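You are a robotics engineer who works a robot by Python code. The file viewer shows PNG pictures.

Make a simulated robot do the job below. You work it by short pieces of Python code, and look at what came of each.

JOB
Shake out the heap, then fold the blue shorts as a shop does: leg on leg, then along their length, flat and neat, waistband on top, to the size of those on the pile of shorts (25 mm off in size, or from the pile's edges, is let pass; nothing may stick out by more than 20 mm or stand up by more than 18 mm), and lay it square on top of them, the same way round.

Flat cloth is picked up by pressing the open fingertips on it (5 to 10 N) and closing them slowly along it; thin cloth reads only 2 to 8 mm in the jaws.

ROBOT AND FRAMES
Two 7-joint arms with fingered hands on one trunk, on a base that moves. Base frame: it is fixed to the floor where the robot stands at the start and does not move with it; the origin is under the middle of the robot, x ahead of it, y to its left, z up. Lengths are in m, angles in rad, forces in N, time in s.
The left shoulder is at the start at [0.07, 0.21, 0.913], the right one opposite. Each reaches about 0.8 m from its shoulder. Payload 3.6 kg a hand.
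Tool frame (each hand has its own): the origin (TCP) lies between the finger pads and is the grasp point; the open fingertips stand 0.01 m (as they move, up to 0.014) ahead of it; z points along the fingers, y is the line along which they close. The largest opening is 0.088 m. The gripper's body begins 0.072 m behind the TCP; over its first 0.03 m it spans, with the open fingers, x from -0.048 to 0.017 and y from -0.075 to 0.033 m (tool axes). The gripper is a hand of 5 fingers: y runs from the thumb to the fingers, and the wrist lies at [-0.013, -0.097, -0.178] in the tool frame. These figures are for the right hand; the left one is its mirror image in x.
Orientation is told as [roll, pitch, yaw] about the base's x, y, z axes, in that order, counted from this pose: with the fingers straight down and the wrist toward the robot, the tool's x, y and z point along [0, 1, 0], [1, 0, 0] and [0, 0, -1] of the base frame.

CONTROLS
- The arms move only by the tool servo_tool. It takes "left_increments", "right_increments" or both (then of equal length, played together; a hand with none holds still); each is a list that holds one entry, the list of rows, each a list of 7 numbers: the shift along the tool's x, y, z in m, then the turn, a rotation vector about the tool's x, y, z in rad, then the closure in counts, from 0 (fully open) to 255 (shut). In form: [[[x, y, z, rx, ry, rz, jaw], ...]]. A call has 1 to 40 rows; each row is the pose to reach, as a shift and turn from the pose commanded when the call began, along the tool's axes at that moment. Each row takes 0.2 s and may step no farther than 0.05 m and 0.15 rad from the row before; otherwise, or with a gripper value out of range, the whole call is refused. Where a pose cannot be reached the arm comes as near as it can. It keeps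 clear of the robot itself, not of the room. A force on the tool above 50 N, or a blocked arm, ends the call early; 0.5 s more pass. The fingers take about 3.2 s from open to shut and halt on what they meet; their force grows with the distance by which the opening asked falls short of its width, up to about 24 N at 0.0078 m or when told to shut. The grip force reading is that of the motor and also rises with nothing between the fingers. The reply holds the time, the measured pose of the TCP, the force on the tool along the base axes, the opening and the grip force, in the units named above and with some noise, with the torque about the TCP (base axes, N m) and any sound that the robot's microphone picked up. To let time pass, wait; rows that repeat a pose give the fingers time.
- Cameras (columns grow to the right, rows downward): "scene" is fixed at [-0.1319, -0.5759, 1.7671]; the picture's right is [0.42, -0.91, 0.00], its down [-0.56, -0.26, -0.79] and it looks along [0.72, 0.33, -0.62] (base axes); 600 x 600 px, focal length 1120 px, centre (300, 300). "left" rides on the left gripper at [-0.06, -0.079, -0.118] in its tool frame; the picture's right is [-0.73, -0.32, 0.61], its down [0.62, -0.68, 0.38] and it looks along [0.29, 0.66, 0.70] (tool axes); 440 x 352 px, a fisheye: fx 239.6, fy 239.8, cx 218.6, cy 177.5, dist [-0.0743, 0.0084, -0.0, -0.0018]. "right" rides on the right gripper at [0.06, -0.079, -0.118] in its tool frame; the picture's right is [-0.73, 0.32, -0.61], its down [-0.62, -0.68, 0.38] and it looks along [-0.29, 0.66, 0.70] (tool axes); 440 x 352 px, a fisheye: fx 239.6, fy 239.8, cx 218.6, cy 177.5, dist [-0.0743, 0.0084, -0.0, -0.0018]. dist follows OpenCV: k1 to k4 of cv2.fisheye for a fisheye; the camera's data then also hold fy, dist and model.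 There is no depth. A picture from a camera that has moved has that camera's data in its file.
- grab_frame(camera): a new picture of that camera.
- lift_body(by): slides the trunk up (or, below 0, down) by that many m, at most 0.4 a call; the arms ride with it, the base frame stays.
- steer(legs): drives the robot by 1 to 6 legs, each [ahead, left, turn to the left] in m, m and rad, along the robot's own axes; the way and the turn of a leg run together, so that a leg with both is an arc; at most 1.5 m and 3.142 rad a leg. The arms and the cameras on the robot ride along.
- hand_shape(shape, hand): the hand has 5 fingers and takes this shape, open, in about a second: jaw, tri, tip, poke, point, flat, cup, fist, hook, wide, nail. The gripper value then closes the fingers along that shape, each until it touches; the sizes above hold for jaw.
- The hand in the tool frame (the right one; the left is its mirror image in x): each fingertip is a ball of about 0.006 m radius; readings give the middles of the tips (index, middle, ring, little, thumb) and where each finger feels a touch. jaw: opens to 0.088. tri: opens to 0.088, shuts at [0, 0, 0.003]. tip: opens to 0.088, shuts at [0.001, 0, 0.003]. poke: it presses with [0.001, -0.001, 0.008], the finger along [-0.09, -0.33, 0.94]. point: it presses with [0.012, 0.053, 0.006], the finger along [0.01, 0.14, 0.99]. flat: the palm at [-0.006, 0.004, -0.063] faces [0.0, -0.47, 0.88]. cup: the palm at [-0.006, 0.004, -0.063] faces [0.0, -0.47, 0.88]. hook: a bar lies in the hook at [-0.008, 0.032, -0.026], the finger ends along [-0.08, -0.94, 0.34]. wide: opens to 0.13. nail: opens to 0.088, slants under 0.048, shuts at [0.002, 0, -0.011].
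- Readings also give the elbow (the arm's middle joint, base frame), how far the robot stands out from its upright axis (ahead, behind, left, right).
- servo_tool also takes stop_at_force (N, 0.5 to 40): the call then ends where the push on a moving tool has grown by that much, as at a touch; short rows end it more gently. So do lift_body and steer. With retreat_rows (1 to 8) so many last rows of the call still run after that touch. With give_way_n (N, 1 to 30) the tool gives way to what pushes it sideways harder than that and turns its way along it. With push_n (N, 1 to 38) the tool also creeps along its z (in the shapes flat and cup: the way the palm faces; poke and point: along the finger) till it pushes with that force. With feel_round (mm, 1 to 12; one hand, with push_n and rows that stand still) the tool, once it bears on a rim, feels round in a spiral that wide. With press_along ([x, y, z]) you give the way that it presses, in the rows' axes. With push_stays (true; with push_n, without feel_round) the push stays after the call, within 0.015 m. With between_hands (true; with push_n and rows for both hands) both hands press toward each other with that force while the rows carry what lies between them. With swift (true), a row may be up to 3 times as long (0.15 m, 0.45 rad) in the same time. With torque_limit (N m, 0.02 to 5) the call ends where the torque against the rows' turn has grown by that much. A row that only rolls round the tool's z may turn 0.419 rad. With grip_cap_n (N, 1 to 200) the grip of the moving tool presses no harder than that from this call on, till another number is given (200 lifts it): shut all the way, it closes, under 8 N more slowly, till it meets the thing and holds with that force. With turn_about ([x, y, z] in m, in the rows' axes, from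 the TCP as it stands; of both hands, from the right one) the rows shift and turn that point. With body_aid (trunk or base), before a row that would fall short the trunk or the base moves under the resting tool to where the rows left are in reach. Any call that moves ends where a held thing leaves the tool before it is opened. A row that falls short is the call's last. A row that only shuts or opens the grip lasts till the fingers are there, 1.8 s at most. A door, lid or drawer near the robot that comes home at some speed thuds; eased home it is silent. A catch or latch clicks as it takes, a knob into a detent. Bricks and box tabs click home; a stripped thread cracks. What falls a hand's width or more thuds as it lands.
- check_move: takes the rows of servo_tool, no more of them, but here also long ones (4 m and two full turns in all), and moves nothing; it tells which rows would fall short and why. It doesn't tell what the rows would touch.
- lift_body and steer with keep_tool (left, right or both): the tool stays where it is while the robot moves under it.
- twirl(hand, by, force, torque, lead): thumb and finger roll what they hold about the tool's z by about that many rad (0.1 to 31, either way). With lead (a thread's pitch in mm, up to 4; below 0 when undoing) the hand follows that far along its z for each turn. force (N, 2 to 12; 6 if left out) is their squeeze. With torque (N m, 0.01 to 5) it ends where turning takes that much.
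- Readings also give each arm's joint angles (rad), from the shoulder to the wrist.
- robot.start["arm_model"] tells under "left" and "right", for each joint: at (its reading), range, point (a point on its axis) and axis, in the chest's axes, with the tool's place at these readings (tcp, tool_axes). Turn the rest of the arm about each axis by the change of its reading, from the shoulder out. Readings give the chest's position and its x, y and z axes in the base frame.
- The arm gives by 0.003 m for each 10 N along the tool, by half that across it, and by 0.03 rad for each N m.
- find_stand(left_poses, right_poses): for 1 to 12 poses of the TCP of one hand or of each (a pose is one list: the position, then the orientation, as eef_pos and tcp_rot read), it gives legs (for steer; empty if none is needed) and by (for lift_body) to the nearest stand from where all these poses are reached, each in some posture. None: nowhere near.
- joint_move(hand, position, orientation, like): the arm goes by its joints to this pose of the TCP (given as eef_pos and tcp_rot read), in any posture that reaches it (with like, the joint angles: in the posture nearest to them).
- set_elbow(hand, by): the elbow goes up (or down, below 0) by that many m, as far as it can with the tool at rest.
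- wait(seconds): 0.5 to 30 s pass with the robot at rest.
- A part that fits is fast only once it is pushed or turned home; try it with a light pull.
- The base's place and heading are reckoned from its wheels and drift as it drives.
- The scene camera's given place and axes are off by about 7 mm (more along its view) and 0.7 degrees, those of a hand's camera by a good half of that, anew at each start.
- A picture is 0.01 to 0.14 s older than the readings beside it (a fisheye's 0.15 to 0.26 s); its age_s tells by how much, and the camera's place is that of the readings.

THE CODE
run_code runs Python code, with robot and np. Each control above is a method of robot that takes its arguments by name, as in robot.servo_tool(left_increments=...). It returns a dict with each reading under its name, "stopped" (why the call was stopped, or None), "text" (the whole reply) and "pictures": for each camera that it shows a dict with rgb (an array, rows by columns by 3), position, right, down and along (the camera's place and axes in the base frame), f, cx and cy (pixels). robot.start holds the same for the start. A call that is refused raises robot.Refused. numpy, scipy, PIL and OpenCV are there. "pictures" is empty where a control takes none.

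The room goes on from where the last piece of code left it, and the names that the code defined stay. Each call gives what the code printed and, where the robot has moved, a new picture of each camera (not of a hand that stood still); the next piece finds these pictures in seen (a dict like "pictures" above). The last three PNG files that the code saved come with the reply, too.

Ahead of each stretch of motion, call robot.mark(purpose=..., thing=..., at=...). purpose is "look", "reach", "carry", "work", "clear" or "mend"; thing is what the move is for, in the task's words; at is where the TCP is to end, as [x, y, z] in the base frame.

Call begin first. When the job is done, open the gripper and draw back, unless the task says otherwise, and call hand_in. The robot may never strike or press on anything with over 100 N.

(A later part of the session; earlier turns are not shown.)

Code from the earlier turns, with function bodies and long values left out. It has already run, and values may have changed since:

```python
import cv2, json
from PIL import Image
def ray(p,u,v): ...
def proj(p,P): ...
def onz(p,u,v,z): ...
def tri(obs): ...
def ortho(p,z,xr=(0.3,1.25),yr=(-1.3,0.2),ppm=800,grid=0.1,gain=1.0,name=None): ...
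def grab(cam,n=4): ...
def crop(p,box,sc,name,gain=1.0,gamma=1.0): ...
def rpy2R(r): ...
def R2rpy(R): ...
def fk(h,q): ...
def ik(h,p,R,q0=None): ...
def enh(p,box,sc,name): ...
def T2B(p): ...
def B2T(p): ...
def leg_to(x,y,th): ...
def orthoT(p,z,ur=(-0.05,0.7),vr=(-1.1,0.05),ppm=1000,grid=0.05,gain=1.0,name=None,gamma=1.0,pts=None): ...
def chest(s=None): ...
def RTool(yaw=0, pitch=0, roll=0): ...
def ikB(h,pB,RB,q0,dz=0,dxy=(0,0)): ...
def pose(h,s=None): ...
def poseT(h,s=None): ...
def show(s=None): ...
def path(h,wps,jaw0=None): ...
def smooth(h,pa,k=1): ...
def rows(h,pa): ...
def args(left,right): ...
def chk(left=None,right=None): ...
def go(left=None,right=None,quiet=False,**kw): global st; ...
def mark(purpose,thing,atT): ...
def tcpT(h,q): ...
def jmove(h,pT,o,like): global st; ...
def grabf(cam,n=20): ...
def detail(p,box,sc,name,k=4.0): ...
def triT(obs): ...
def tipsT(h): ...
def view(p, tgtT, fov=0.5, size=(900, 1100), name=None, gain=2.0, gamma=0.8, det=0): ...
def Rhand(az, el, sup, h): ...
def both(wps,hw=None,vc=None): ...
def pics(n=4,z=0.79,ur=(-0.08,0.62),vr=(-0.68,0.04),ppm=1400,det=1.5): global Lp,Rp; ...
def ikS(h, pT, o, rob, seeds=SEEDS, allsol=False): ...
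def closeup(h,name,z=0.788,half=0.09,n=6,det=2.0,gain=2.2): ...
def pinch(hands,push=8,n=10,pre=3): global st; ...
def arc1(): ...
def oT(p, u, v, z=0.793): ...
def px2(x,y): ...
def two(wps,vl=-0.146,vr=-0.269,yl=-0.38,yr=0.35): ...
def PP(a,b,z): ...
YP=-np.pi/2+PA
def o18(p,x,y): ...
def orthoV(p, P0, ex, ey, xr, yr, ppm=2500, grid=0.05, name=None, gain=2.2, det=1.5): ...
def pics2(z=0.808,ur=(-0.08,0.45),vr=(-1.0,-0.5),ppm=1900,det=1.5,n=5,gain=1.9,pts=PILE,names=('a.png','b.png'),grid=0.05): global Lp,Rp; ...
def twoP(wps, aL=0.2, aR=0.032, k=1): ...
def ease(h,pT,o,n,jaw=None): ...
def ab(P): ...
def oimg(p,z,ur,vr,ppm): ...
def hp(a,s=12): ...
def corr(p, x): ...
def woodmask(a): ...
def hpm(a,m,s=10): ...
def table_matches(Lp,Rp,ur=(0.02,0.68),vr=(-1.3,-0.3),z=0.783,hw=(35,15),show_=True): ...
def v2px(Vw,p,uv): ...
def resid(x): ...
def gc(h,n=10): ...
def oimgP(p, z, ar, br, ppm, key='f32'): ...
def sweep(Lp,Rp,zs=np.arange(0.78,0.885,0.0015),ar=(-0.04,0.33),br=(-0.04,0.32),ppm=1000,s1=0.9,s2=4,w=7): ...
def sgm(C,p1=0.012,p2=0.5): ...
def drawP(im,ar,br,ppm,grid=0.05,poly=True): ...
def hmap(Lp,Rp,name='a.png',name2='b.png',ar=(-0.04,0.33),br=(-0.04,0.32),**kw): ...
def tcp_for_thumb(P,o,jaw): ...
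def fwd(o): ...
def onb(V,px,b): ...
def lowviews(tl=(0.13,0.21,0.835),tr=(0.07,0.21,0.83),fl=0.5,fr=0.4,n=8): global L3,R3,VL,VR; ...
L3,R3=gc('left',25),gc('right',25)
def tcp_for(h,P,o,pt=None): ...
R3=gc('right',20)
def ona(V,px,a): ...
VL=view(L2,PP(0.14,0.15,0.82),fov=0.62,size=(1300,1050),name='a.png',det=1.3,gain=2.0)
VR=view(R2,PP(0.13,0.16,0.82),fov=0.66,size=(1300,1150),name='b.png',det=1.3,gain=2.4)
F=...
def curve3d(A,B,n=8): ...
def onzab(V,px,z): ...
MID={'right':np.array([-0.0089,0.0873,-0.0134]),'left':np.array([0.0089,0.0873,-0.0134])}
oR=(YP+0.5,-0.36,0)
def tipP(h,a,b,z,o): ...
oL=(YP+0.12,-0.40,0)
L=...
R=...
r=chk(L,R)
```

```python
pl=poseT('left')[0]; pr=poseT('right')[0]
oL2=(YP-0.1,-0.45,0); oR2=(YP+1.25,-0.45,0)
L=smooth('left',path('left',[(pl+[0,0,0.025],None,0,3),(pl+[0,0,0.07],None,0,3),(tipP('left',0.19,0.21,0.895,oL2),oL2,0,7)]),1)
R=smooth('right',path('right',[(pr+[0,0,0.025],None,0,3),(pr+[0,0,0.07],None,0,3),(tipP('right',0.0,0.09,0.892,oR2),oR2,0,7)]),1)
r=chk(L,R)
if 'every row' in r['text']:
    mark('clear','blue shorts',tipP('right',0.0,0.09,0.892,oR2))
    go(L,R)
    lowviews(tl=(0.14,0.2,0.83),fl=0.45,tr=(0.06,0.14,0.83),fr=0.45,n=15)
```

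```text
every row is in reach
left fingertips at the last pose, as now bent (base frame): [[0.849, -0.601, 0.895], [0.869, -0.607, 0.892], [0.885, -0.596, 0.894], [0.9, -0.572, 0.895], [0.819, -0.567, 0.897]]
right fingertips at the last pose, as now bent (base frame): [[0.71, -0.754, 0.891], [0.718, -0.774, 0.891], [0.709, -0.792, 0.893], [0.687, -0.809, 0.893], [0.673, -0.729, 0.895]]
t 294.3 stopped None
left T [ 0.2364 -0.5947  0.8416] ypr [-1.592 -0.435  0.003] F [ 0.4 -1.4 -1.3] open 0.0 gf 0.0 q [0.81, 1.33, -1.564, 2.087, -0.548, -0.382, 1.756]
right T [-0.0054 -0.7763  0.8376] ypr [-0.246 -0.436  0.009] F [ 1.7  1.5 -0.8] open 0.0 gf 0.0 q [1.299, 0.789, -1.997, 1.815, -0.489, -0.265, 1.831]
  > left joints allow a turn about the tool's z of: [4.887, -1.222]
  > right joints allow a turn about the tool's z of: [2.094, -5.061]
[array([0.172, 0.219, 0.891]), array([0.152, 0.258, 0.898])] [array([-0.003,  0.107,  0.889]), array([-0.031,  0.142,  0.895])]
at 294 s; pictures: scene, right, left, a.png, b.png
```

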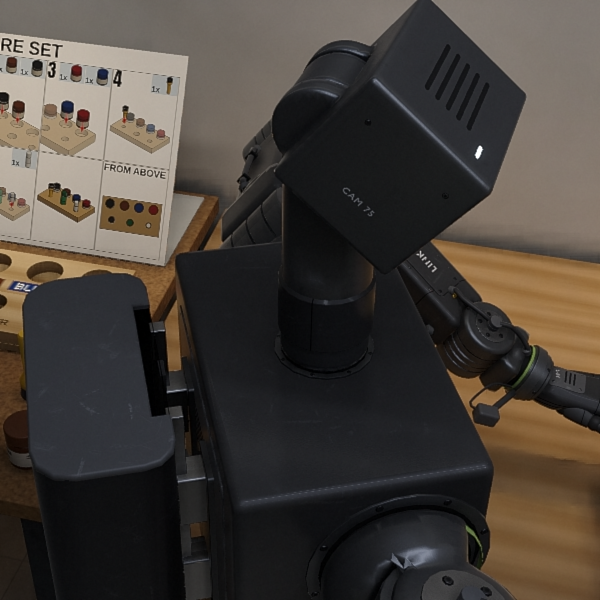

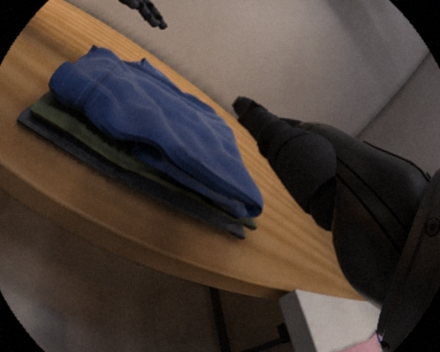

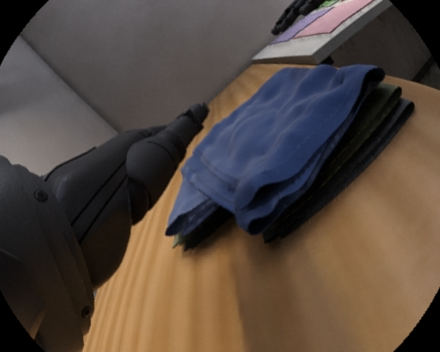

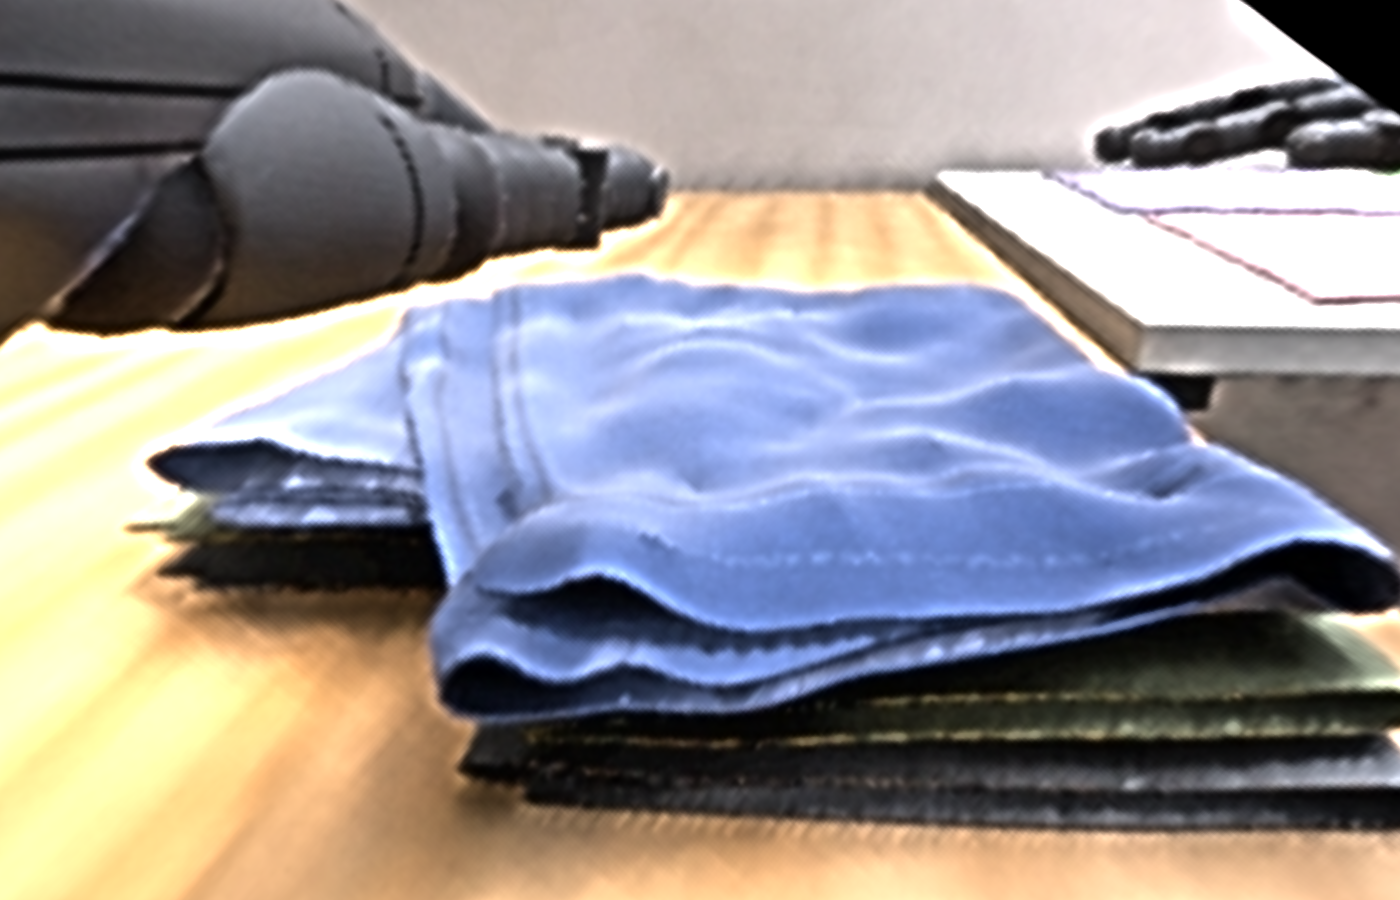

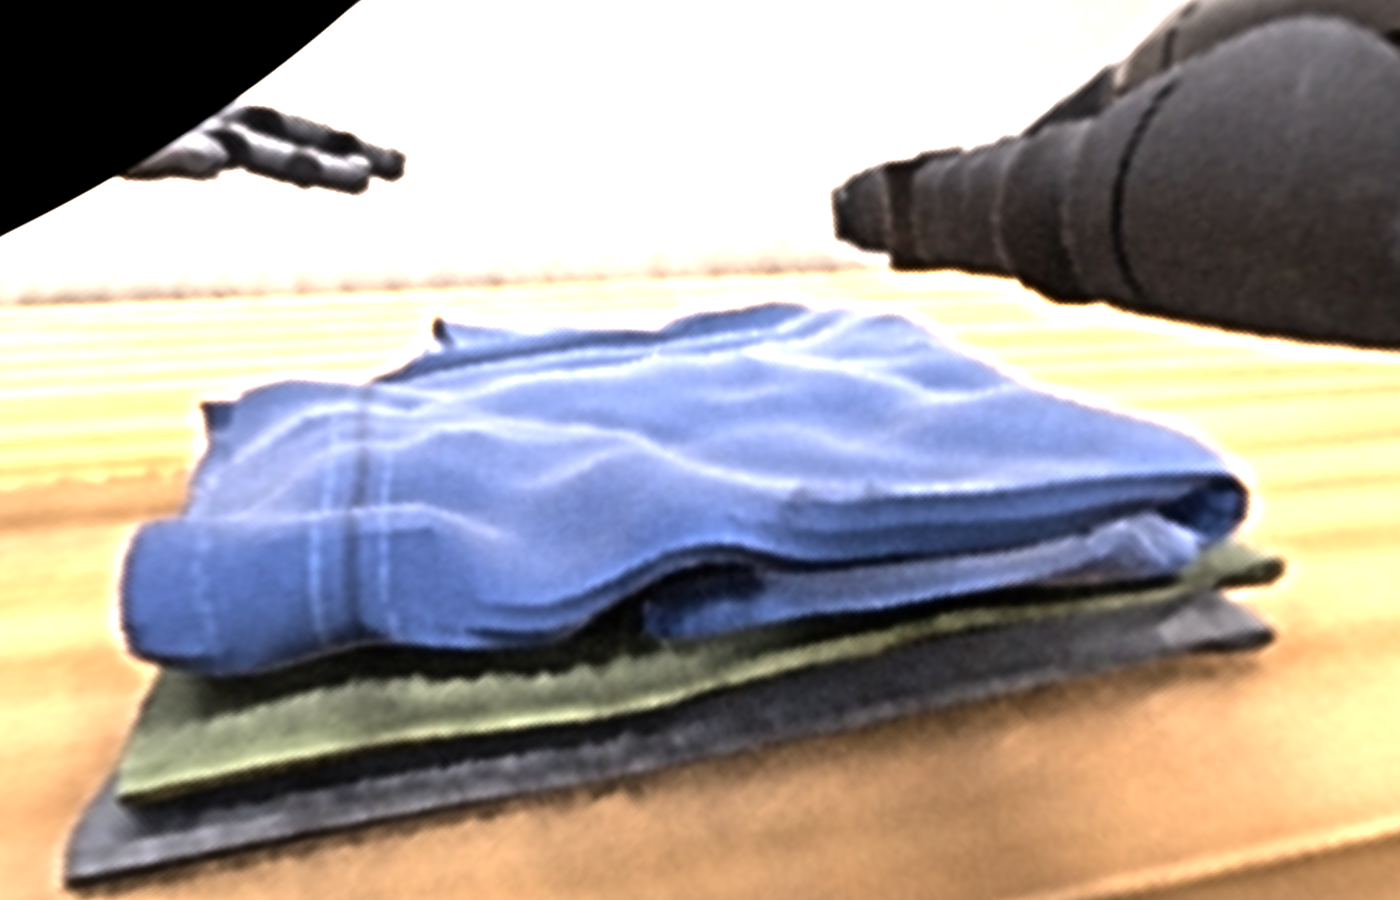

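```python
F={'band loop top':((1295,540),(150,521)),'band loop rear':((1205,446),(420,507)),'bump':((1040,375),(640,440)),'band hump':((600,500),(300,382)),'band ridge':((830,476),(340,410)),'mid ridge':((920,430),(480,425)),'fold hump':((635,276),(885,316)),'fold near':((985,286),(1205,450)),'hem outer':((150,462),(438,319)),'low corner':((440,680),(202,404)),'mid hump':((710,340),(690,360)),'inner fold':((420,309),(780,304))}
for k,(a,b) in F.items():
    P,e=triT([(VL,*a),(VR,*b)]); print(k,ab(P),np.round(e,4))
for k,px,b in (('fold 1',(900,286),0.025),('fold 2',(800,292),0.025),('fold 3',(700,285),0.025),('fold 4',(520,287),0.02),('hem top',(260,440),0.185)):
    print(k,onb(VL,px,b))
for k,px,a in (('side edge',(600,331),0.225),('side edge 2',(500,340),0.215),('loop tip',(1249,495),0.012),('green fold',(1283,570),0.005),('green edge',(900,635),0.0),('green edge 2',(400,752),0.0),('black fold',(1276,635),0.0)):
    print(k,ona(VR,px,a))
```

```text
band loop top [0.031 0.26  0.838] [0.0005 0.0005]
band loop rear [0.023 0.211 0.837] [0.001 0.001]
bump [0.045 0.16  0.838] [0.0014 0.0014]
band hump [0.159 0.243 0.834] [0.0026 0.0026]
band ridge [0.111 0.229 0.835] [0.0008 0.0008]
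mid ridge [0.085 0.194 0.834] [0.0007 0.0007]
fold hump [0.168 0.029 0.838] [0.0004 0.0004]
fold near [0.019 0.016 0.831] [0.0003 0.0003]
hem outer [0.28  0.195 0.825] [0.0009 0.0009]
low corner [0.185 0.279 0.82 ] [0.0006 0.0006]
mid hump [0.137 0.119 0.835] [0.0004 0.0004]
inner fold [0.256 0.037 0.827] [0.0015 0.0015]
fold 1 [0.057 0.025 0.833]
fold 2 [0.099 0.025 0.83 ]
fold 3 [0.141 0.025 0.833]
fold 4 [0.218 0.02  0.831]
hem top [0.256 0.185 0.826]
side edge [0.225 0.132 0.828]
side edge 2 [0.215 0.174 0.829]
loop tip [0.012 0.007 0.82 ]
green fold [ 0.005 -0.002  0.8  ]
green edge [-0.     0.113  0.804]
green edge 2 [-0.     0.219  0.798]
black fold [-0.     0.002  0.784]
at 294 s; pictures: none, as the robot has not moved
```

```python
oL=(YP-0.35,-0.37,0); oR=(YP+1.5,-0.485,0)
L=smooth('left',path('left',[(tipP('left',0.163,0.025,0.885,oL),oL,0,8),(tipP('left',0.163,0.019,0.845,oL),oL,0,3),(tipP('left',0.163,0.014,0.817,oL),oL,0,4)]),1)
R=smooth('right',path('right',[(tipP('right',0.072,0.208,0.885,oR),oR,0,8),(tipP('right',0.071,0.209,0.845,oR),oR,0,3),(tipP('right',0.066,0.210,0.815,oR),oR,0,4)]),1)
r=chk(L,R)
if 'every row' in r['text']:
    mark('work','blue shorts (press the waistband and fold flat)',tipP('right',0.066,0.210,0.815,oR))
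    go(L,R)
    print([ab(t) for t in tipsT('left')],[ab(t) for t in tipsT('right')])
```

```text
every row is in reach
left fingertips at the last pose, as now bent (base frame): [[0.875, -0.79, 0.819], [0.894, -0.802, 0.821], [0.912, -0.796, 0.822], [0.933, -0.776, 0.824], [0.855, -0.752, 0.828]]
right fingertips at the last pose, as now bent (base frame): [[0.736, -0.621, 0.818], [0.749, -0.638, 0.82], [0.746, -0.657, 0.819], [0.727, -0.68, 0.82], [0.695, -0.605, 0.821]]
t 297.9 stopped None
left T [ 0.243  -0.7874  0.7743] ypr [-1.848 -0.379  0.   ] F [ 0.7 -0.7  1. ] open 0.0 gf 0.1 q [1.087, 0.656, -1.728, 1.126, -0.084, 0.155, 1.375]
right T [ 0.0491 -0.6665  0.7634] ypr [-0.002 -0.487  0.005] F [1.6 1.4 1.7] open 0.0 gf 0.2 q [0.939, 0.588, -1.812, 1.672, -0.82, -0.183, 1.829]
  > left joints allow a turn about the tool's z of: [0.873, -2.793]
  > right joints allow a turn about the tool's z of: [1.571, -4.712]
[array([0.148, 0.029, 0.822]), array([0.162, 0.014, 0.823]), array([0.182, 0.015, 0.823]), array([0.206, 0.028, 0.826]), array([0.138, 0.073, 0.829])] [array([0.058, 0.229, 0.82 ]), array([0.067, 0.21 , 0.82 ]), array([0.057, 0.193, 0.821]), array([0.035, 0.176, 0.821]), array([0.022, 0.256, 0.822])]
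at 298 s; pictures: scene, right, left
```

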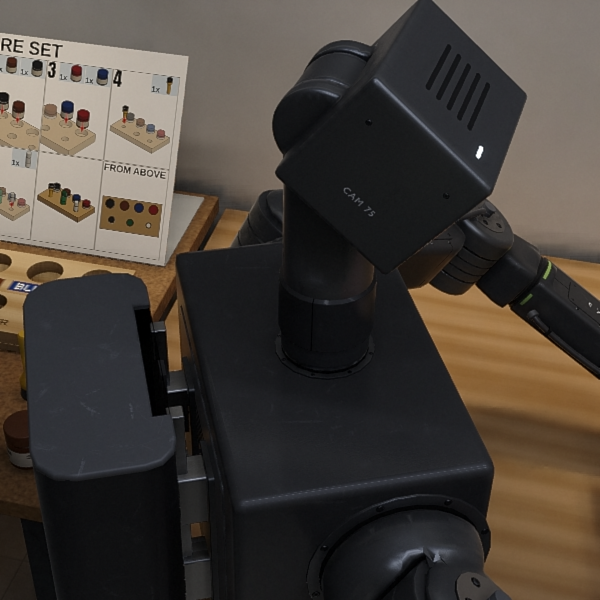

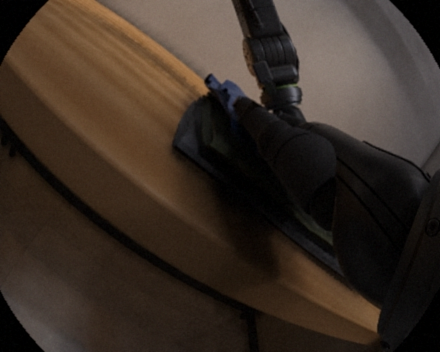

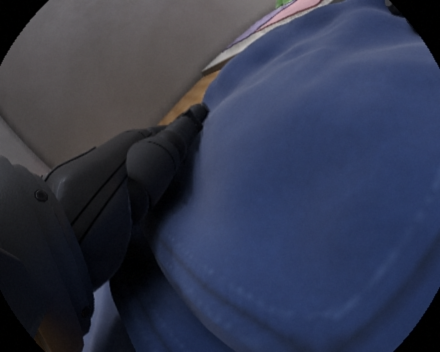

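```python
go(path('left',[(None,None,0,10)]),path('right',[(None,None,0,10)]),push_n=15)
print([ab(t) for t in tipsT('left')],[ab(t) for t in tipsT('right')])
pl=poseT('left')[0]; pr=poseT('right')[0]
oL2=(YP-0.1,-0.45,0); oR2=(YP+1.25,-0.45,0)
L=smooth('left',path('left',[(pl+[0,0,0.025],None,0,3),(pl+[0,0,0.07],None,0,3),(tipP('left',0.19,0.21,0.895,oL2),oL2,0,7)]),1)
R=smooth('right',path('right',[(pr+[0,0,0.025],None,0,3),(pr+[0,0,0.07],None,0,3),(tipP('right',0.0,0.10,0.892,oR2),oR2,0,7)]),1)
r=chk(L,R)
if 'every row' in r['text']:
    mark('clear','blue shorts',tipP('right',0.0,0.10,0.892,oR2))
    go(L,R)
    lowviews(tl=(0.13,0.2,0.83),fl=0.48,tr=(0.06,0.14,0.83),fr=0.45,n=15)
```

```text
t 304.3 stopped None
left T [ 0.243  -0.7861  0.7602] ypr [-1.852 -0.398  0.003] F [-0.5 -1.8 12.4] open 0.0 gf 0.2 q [1.011, 0.627, -1.642, 1.051, -0.087, 0.201, 1.311]
right T [ 0.0495 -0.6664  0.7503] ypr [ 0.004 -0.503 -0.003] F [ 1.2  1.6 10.6] open 0.0 gf 0.1 q [0.822, 0.578, -1.691, 1.609, -0.911, -0.119, 1.822]
  > left joints allow a turn about the tool's z of: [0.698, -2.793]
  > right joints allow a turn about the tool's z of: [1.745, -4.712]
[array([0.148, 0.031, 0.812]), array([0.162, 0.016, 0.81 ]), array([0.183, 0.018, 0.809]), array([0.207, 0.031, 0.811]), array([0.138, 0.075, 0.815])] [array([0.058, 0.23 , 0.807]), array([0.066, 0.21 , 0.807]), array([0.057, 0.194, 0.809]), array([0.034, 0.176, 0.809]), array([0.021, 0.258, 0.808])]
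every row is in reach
left fingertips at the last pose, as now bent (base frame): [[0.849, -0.602, 0.895], [0.868, -0.608, 0.893], [0.886, -0.596, 0.893], [0.901, -0.573, 0.893], [0.82, -0.569, 0.898]]
right fingertips at the last pose, as now bent (base frame): [[0.708, -0.743, 0.89], [0.717, -0.762, 0.888], [0.708, -0.781, 0.89], [0.685, -0.797, 0.891], [0.672, -0.716, 0.893]]
t 307.8 stopped None
left T [ 0.2367 -0.5955  0.8427] ypr [-1.593 -0.422  0.003] F [ 0.7 -1.1 -1. ] open 0.0807 gf 0.1 q [0.698, 1.328, -1.426, 2.091, -0.431, -0.365, 1.623]
right T [-0.0048 -0.7649  0.8369] ypr [-0.242 -0.435 -0.   ] F [ 1.1  1.1 -0.8] open 0.0 gf 0.0 q [1.299, 0.787, -2.011, 1.852, -0.459, -0.312, 1.792]
  > left joints allow a turn about the tool's z of: [4.887, -1.047]
  > right joints allow a turn about the tool's z of: [1.92, -5.061]
[array([0.172, 0.217, 0.896]), array([0.152, 0.257, 0.899])] [array([0.001, 0.12 , 0.89 ]), array([-0.03 ,  0.155,  0.892])]
at 308 s; pictures: scene, right, left, a.png, b.png
```

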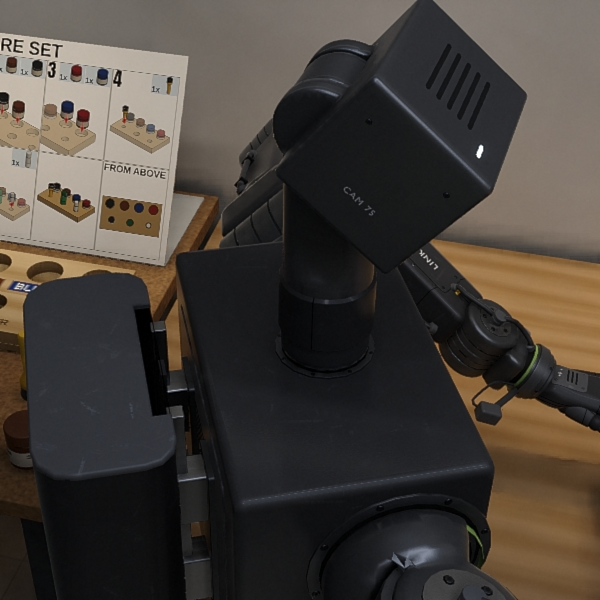

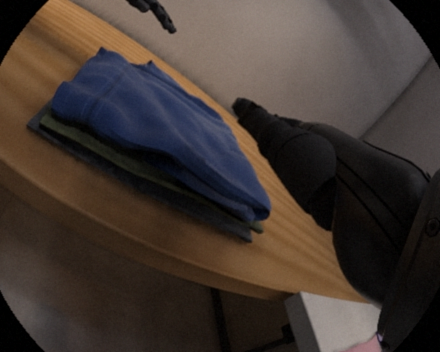

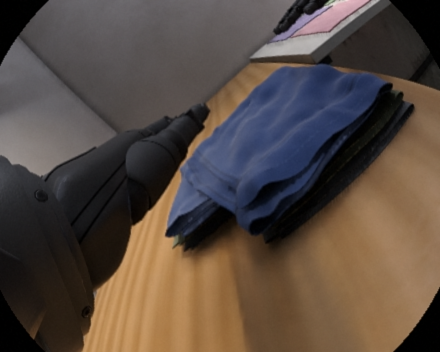

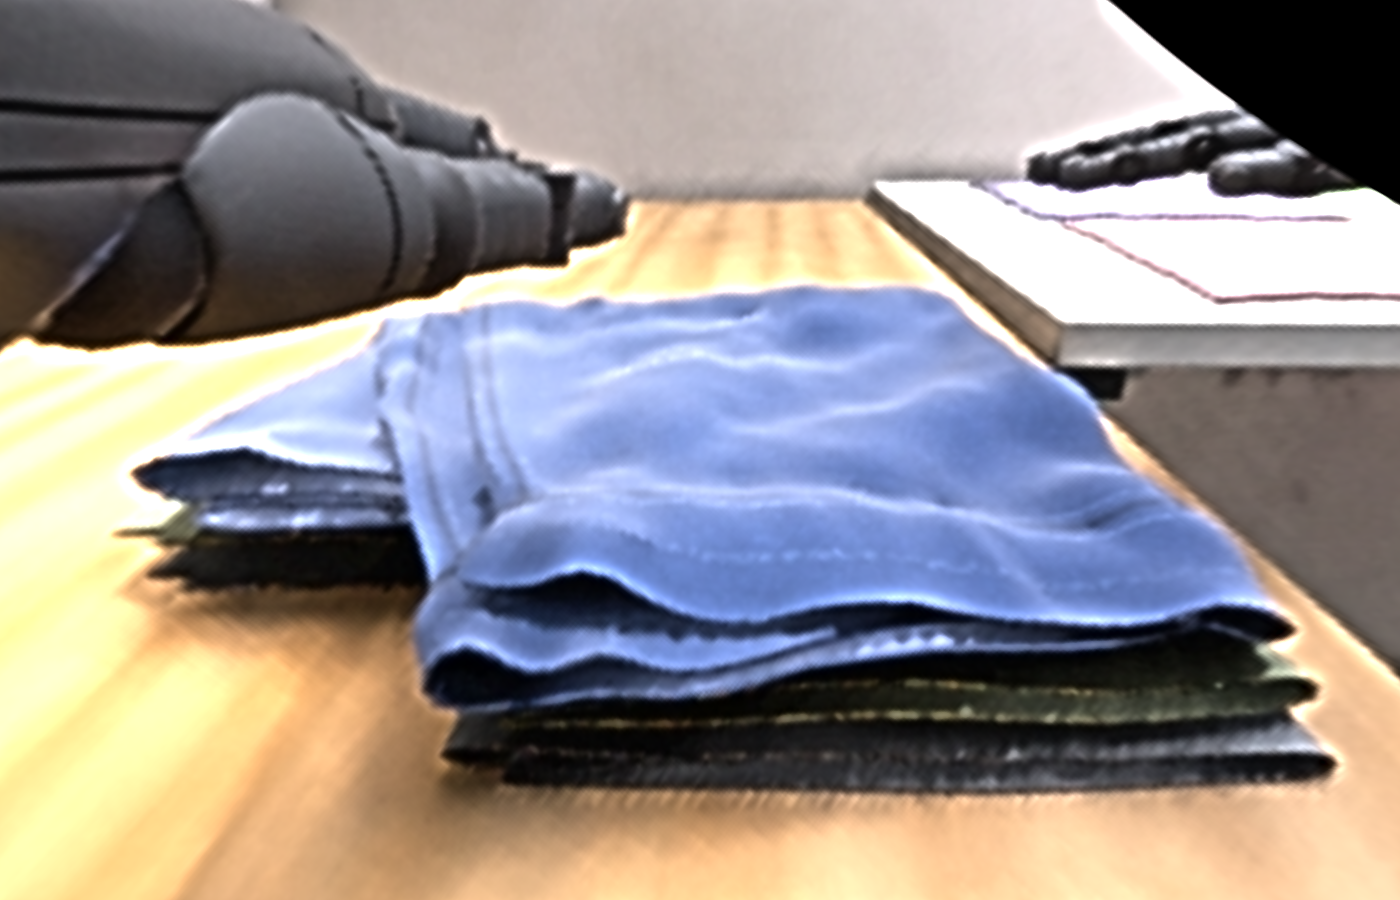

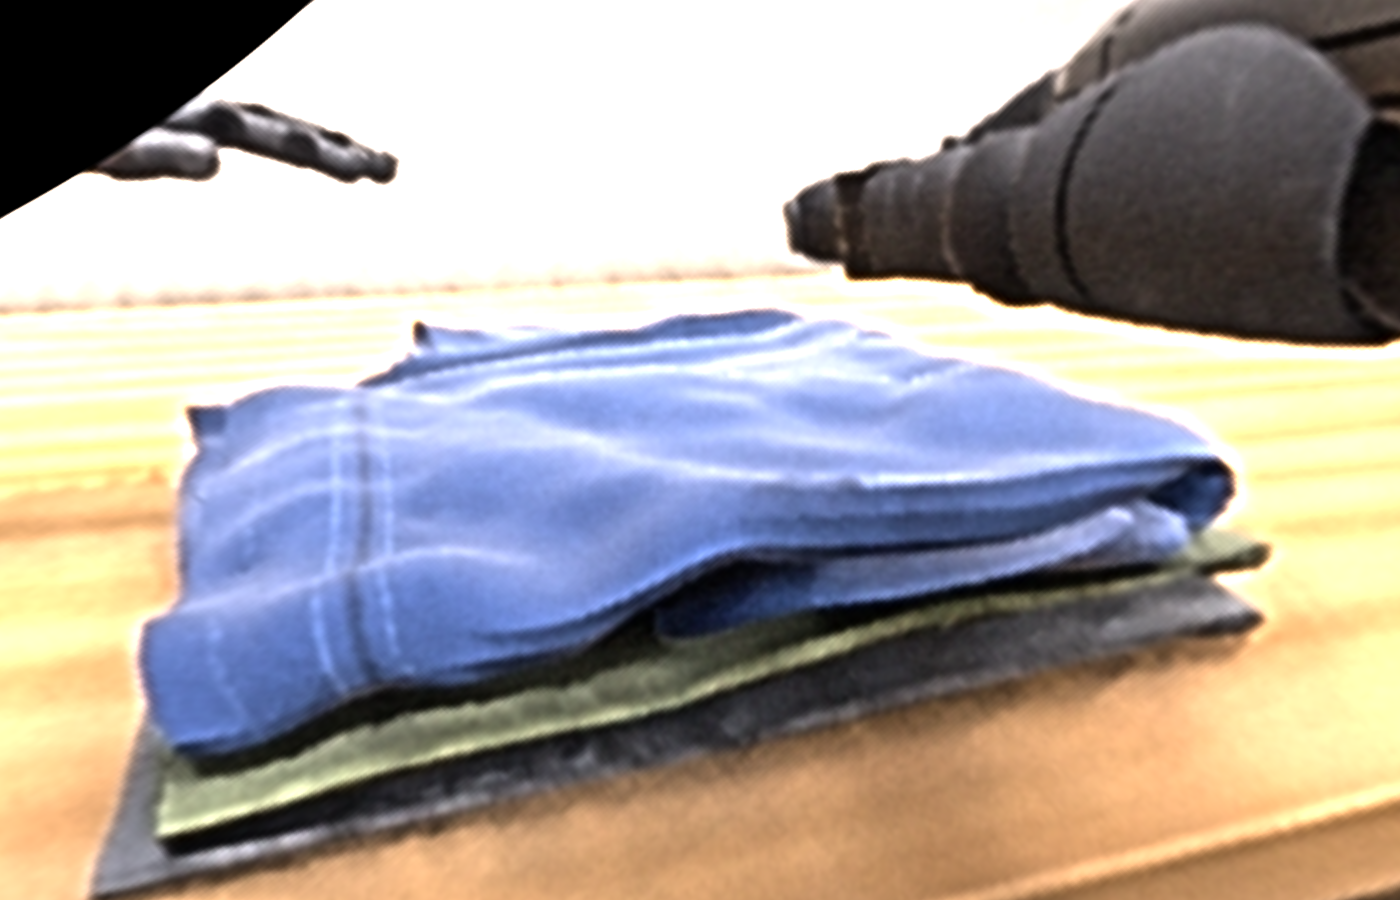

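```python
F={'band loop top':((1230,605),(145,625)),'band loop out':((1296,630),(195,752)),'band rear':((1100,465),(440,550)),'bump':((990,375),(720,485)),'band hump':((580,505),(290,389)),'band ridge':((780,487),(335,428)),'fold top':((810,287),(1050,385)),'fold near':((940,292),(1200,450)),'hem outer':((135,472),(420,322)),'low corner':((425,675),(189,409)),'mid hump':((670,347),(670,385)),'inner fold':((395,319),(770,311))}
for k,(a,b) in F.items():
    P,e=triT([(VL,*a),(VR,*b)]); print(k,ab(P),np.round(e,4))
for k,px,b in (('fold 1',(870,286),0.028),('fold 2',(700,298),0.025),('fold 3',(600,298),0.025),('fold 4',(490,303),0.02),('hem top',(245,449),0.185)):
    print(k,onb(VL,px,b))
for k,px,a in (('side edge',(600,334),0.225),('loop tip',(1234,485),0.012),('green fold',(1270,550),0.005),('green corner',(158,838),-0.003)):
    print(k,ona(VR,px,a))
V5=view(L3,PP(0.16,0.26,0.82),fov=0.2,size=(1200,800),name='a.png',det=1.0,gain=2.8)
V6=view(R3,PP(0.15,0.255,0.82),fov=0.14,size=(1200,800),name='b.png',det=1.0,gain=3.2)
```

```text
band loop top [0.024 0.264 0.821] [0.0008 0.0008]
band loop out [-0.     0.255  0.808] [0.0006 0.0006]
band rear [0.026 0.21  0.828] [0.0002 0.0002]
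bump [0.032 0.145 0.831] [0.0005 0.0005]
band hump [0.158 0.241 0.833] [0.0017 0.0017]
band ridge [0.112 0.229 0.831] [0.0009 0.0009]
fold top [0.072 0.018 0.833] [0.0001 0.0001]
fold near [0.012 0.02  0.831] [0.0001 0.0001]
hem outer [0.282 0.193 0.825] [0.002 0.002]
low corner [0.185 0.276 0.82 ] [0.0017 0.0017]
mid hump [0.136 0.121 0.831] [0.0042 0.0042]
inner fold [0.259 0.028 0.824] [0.0014 0.0014]
fold 1 [0.046 0.028 0.836]
fold 2 [0.123 0.025 0.83 ]
fold 3 [0.168 0.025 0.831]
fold 4 [0.218 0.02  0.828]
hem top [0.256 0.185 0.826]
side edge [0.225 0.123 0.828]
loop tip [0.012 0.005 0.819]
green fold [ 0.005 -0.004  0.802]
green corner [-0.003  0.262  0.795]
at 308 s; pictures: a.png, b.png
```

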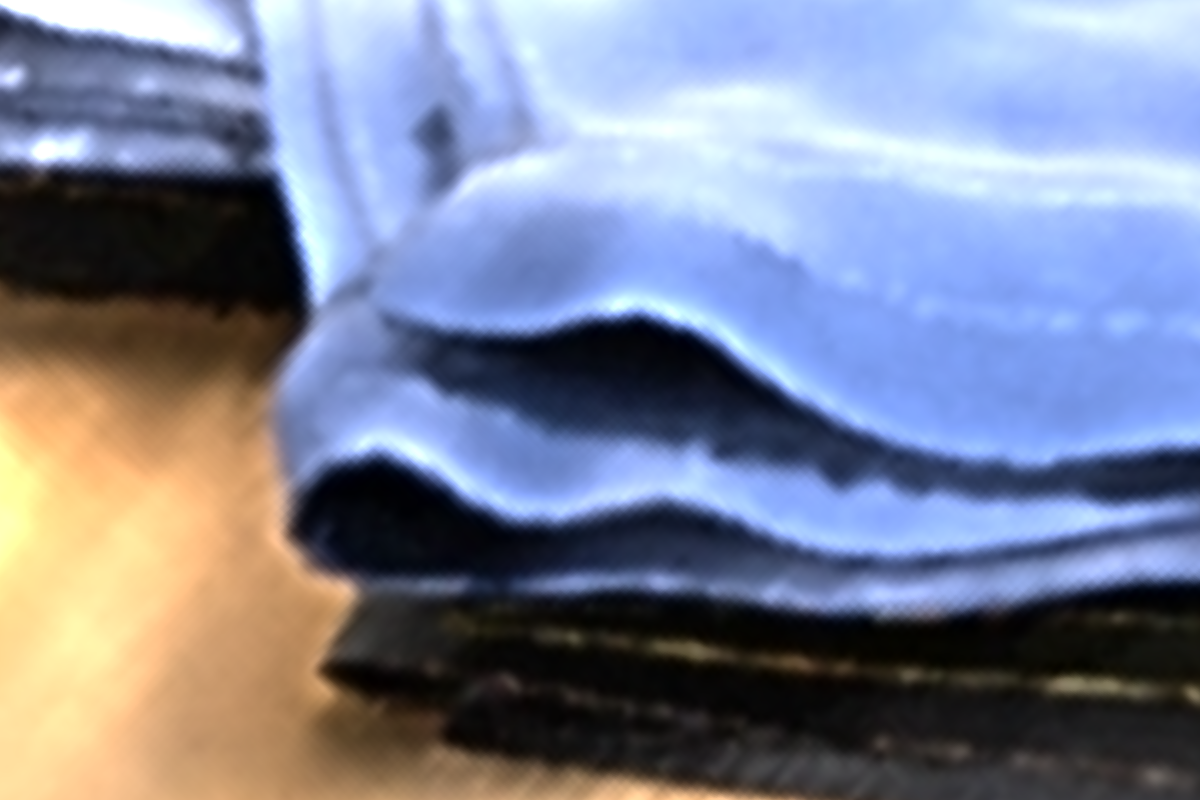

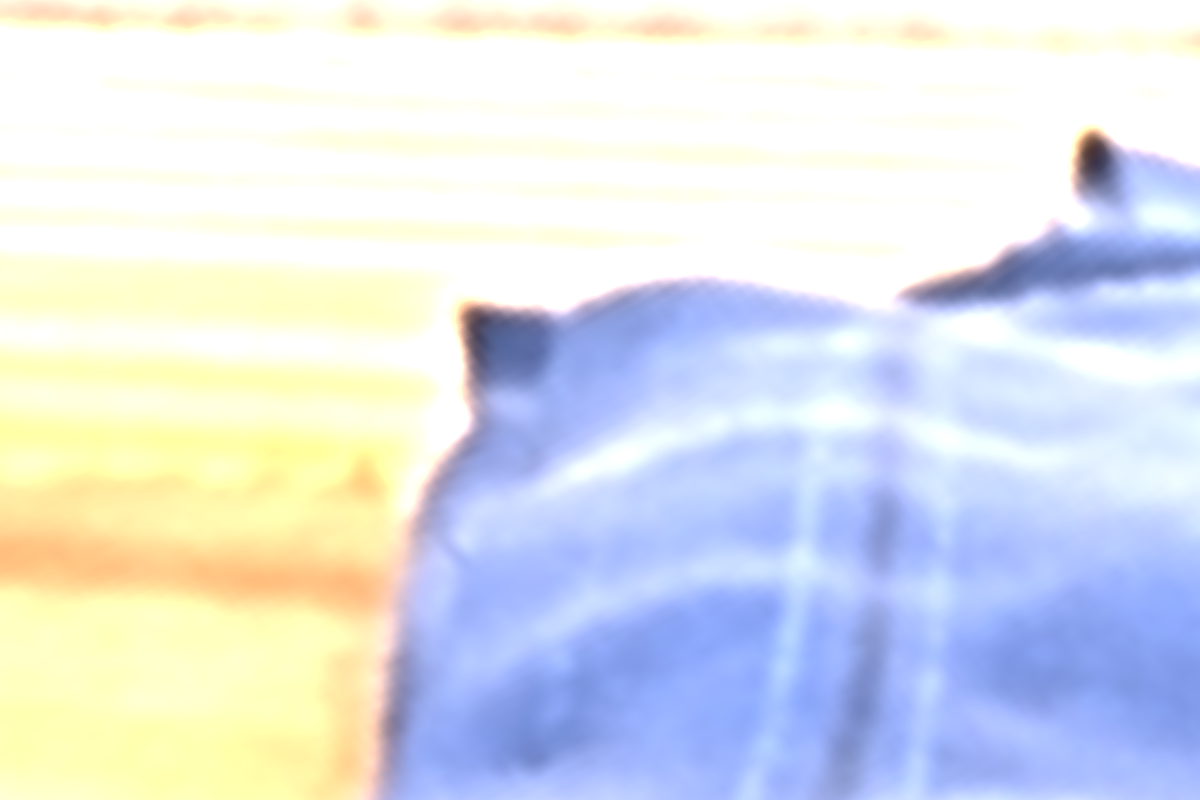

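```python
for pz,bb,zz,yr in ((-0.1,0.27,1.0,0.5),(-0.2,0.26,1.0,0.6),(-0.25,0.24,0.99,0.6)):
    L=ease('left',PP(0.28,bb+0.02,zz),(YP-0.1,pz,0),9); R=ease('right',PP(-0.05,bb-0.02,zz),(YP+yr,pz,0),9)
    r=chk(L,R)
    if 'every row' in r['text']:
        mark('clear','blue shorts',PP(0.28,bb+0.02,zz))
        go(L,R)
        L2,R2=gc('left',30),gc('right',30)
        for p,nm,g in ((L2,'a.png',1.9),(R2,'b.png',2.2)):
            ar=(-0.06,0.35);br=(-0.06,0.34)
            m,_,_=oimgP(p,0.822,ar,br,2400); m=m*g
            gg=np.log(np.clip(m.mean(2),0,None)+3); m=m*np.exp(np.clip(1.2*(gg-cv2.GaussianBlur(gg,(0,0),10)),-0.3,0.3))[...,None]
            Image.fromarray(drawP(np.clip(m,0,255).astype(np.uint8),ar,br,2400)).save(nm)
        break
```

```text
every row is in reach
left fingertips at the last pose, as now bent (base frame): [[0.937, -0.582, 1.029], [0.957, -0.587, 1.024], [0.974, -0.577, 1.028], [0.989, -0.555, 1.037], [0.908, -0.552, 1.044]]
right fingertips at the last pose, as now bent (base frame): [[0.689, -0.68, 1.029], [0.681, -0.699, 1.024], [0.662, -0.704, 1.024], [0.636, -0.705, 1.036], [0.682, -0.637, 1.043]]
t 310.3 stopped None
left T [ 0.3281 -0.578   0.9995] ypr [-1.597 -0.103 -0.004] F [-0.  -0.6 -0.1] open 0.0807 gf 0.1 q [1.59, 1.51, -1.669, 2.051, 1.478, -0.75, 0.084]
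right T [ 0.0029 -0.6436  0.9994] ypr [-1.002 -0.096 -0.005] F [-0.4  0.8  0.2] open 0.0 gf 0.0 q [2.0, 0.274, -2.011, 2.349, 0.944, -1.379, 2.107]
  > left joints allow a turn about the tool's z of: [1.396, -1.047]
  > right joints allow a turn about the tool's z of: [1.571, -1.222]
at 310 s; pictures: scene, right, left, a.png, b.png
```

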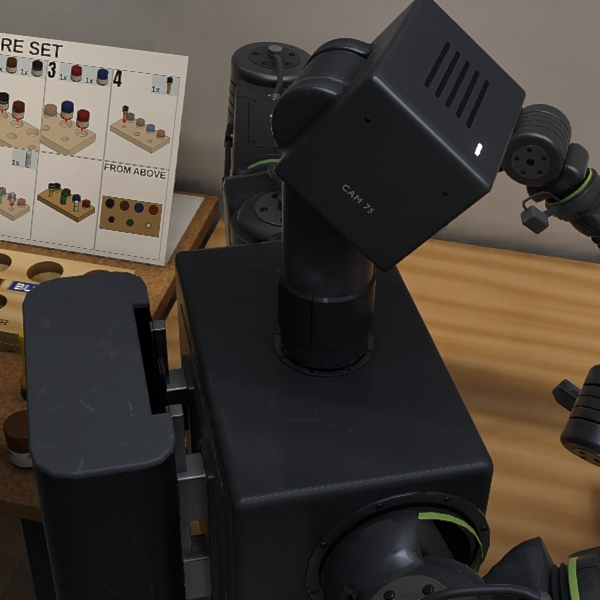

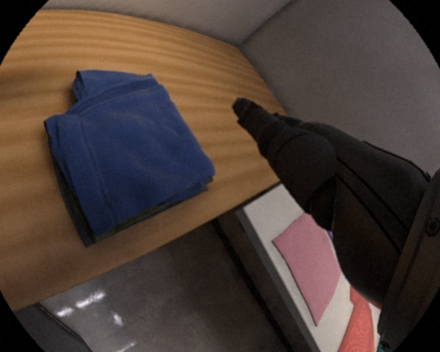

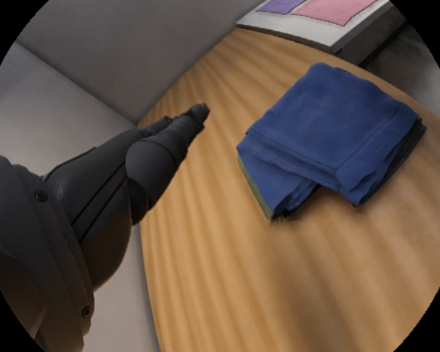

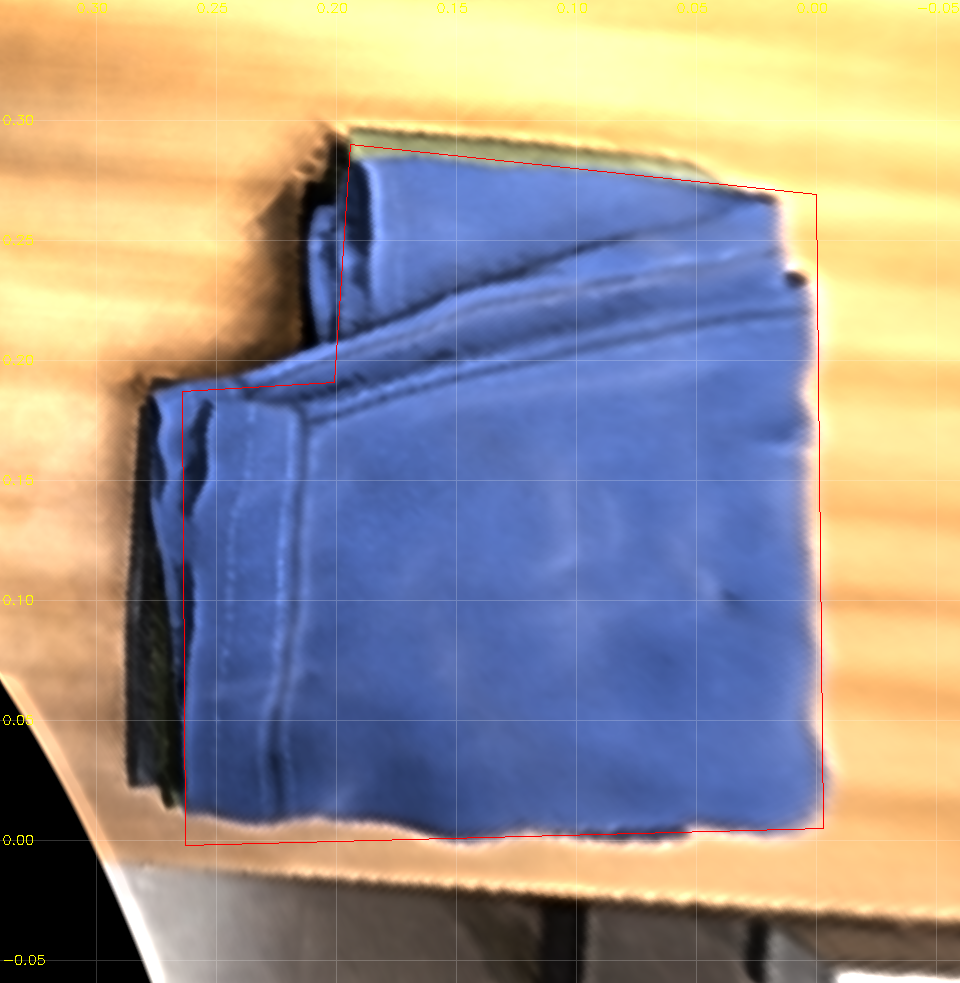

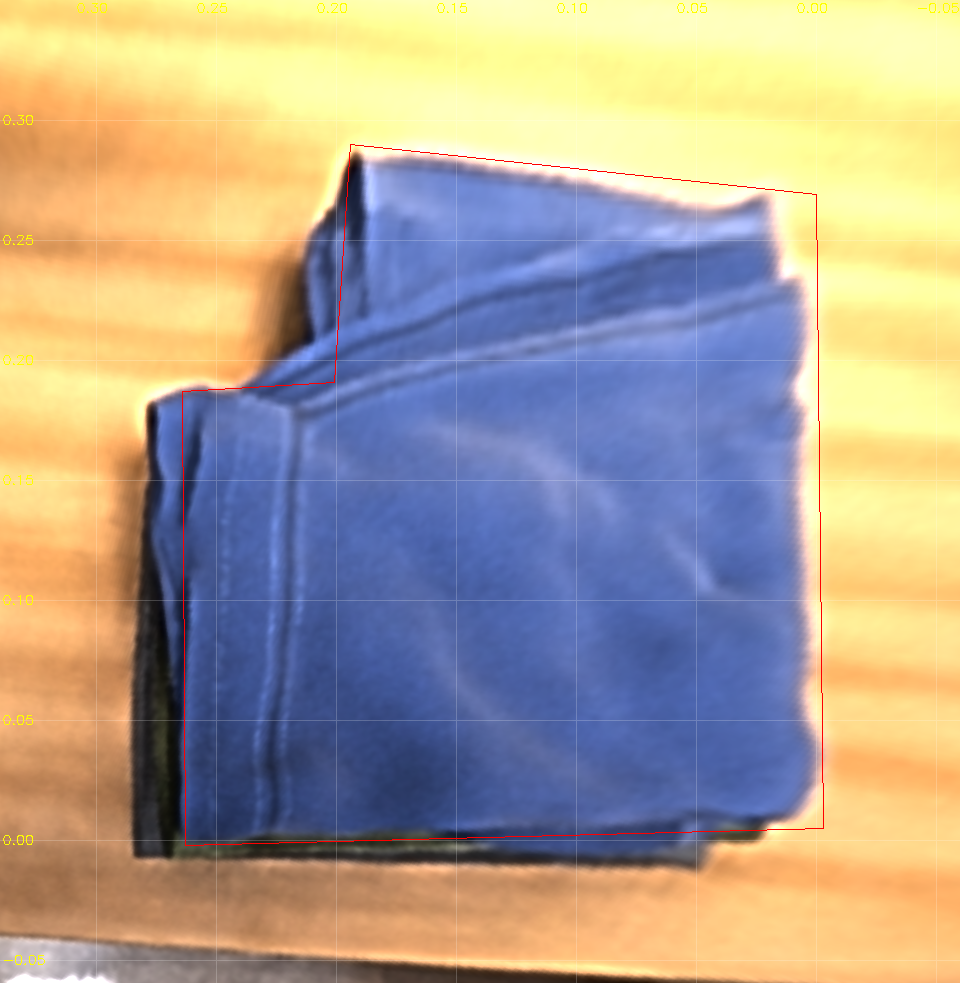

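```python
mark('clear','blue shorts',poseT('left')[0])
st=robot.hand_shape(shape='jaw',hand='left')
st=robot.hand_shape(shape='jaw',hand='right')
show()
print([ab(t) for t in tipsT('left')[[0,4]]],[ab(t) for t in tipsT('right')[[0,4]]])
L2,R2=gc('left',10),gc('right',10)
VL=view(L2,PP(0.14,0.14,0.82),fov=0.5,size=(1100,900),name='a.png',det=1.0,gain=2.0)
VR=view(R2,PP(0.13,0.14,0.82),fov=0.5,size=(1100,900),name='b.png',det=1.0,gain=2.3)
```

```text
t 312.1 stopped None
left T [ 0.328  -0.5779  0.9993] ypr [-1.597 -0.103 -0.004] F [ 0.2 -0.4 -0.3] open 0.0833 gf 0.0 q [1.588, 1.511, -1.67, 2.051, 1.478, -0.75, 0.084]
right T [ 0.0029 -0.6435  0.9997] ypr [-1.    -0.096 -0.007] F [-0.2  0.7  0.2] open 0.0818 gf 0.0 q [2.0, 0.274, -2.009, 2.349, 0.944, -1.379, 2.107]
[array([0.271, 0.243, 1.002]), array([0.286, 0.341, 0.993])] [array([-0.02 ,  0.209,  1.002]), array([-0.061,  0.293,  0.993])]
at 312 s; pictures: scene, right, a.png, b.png
```

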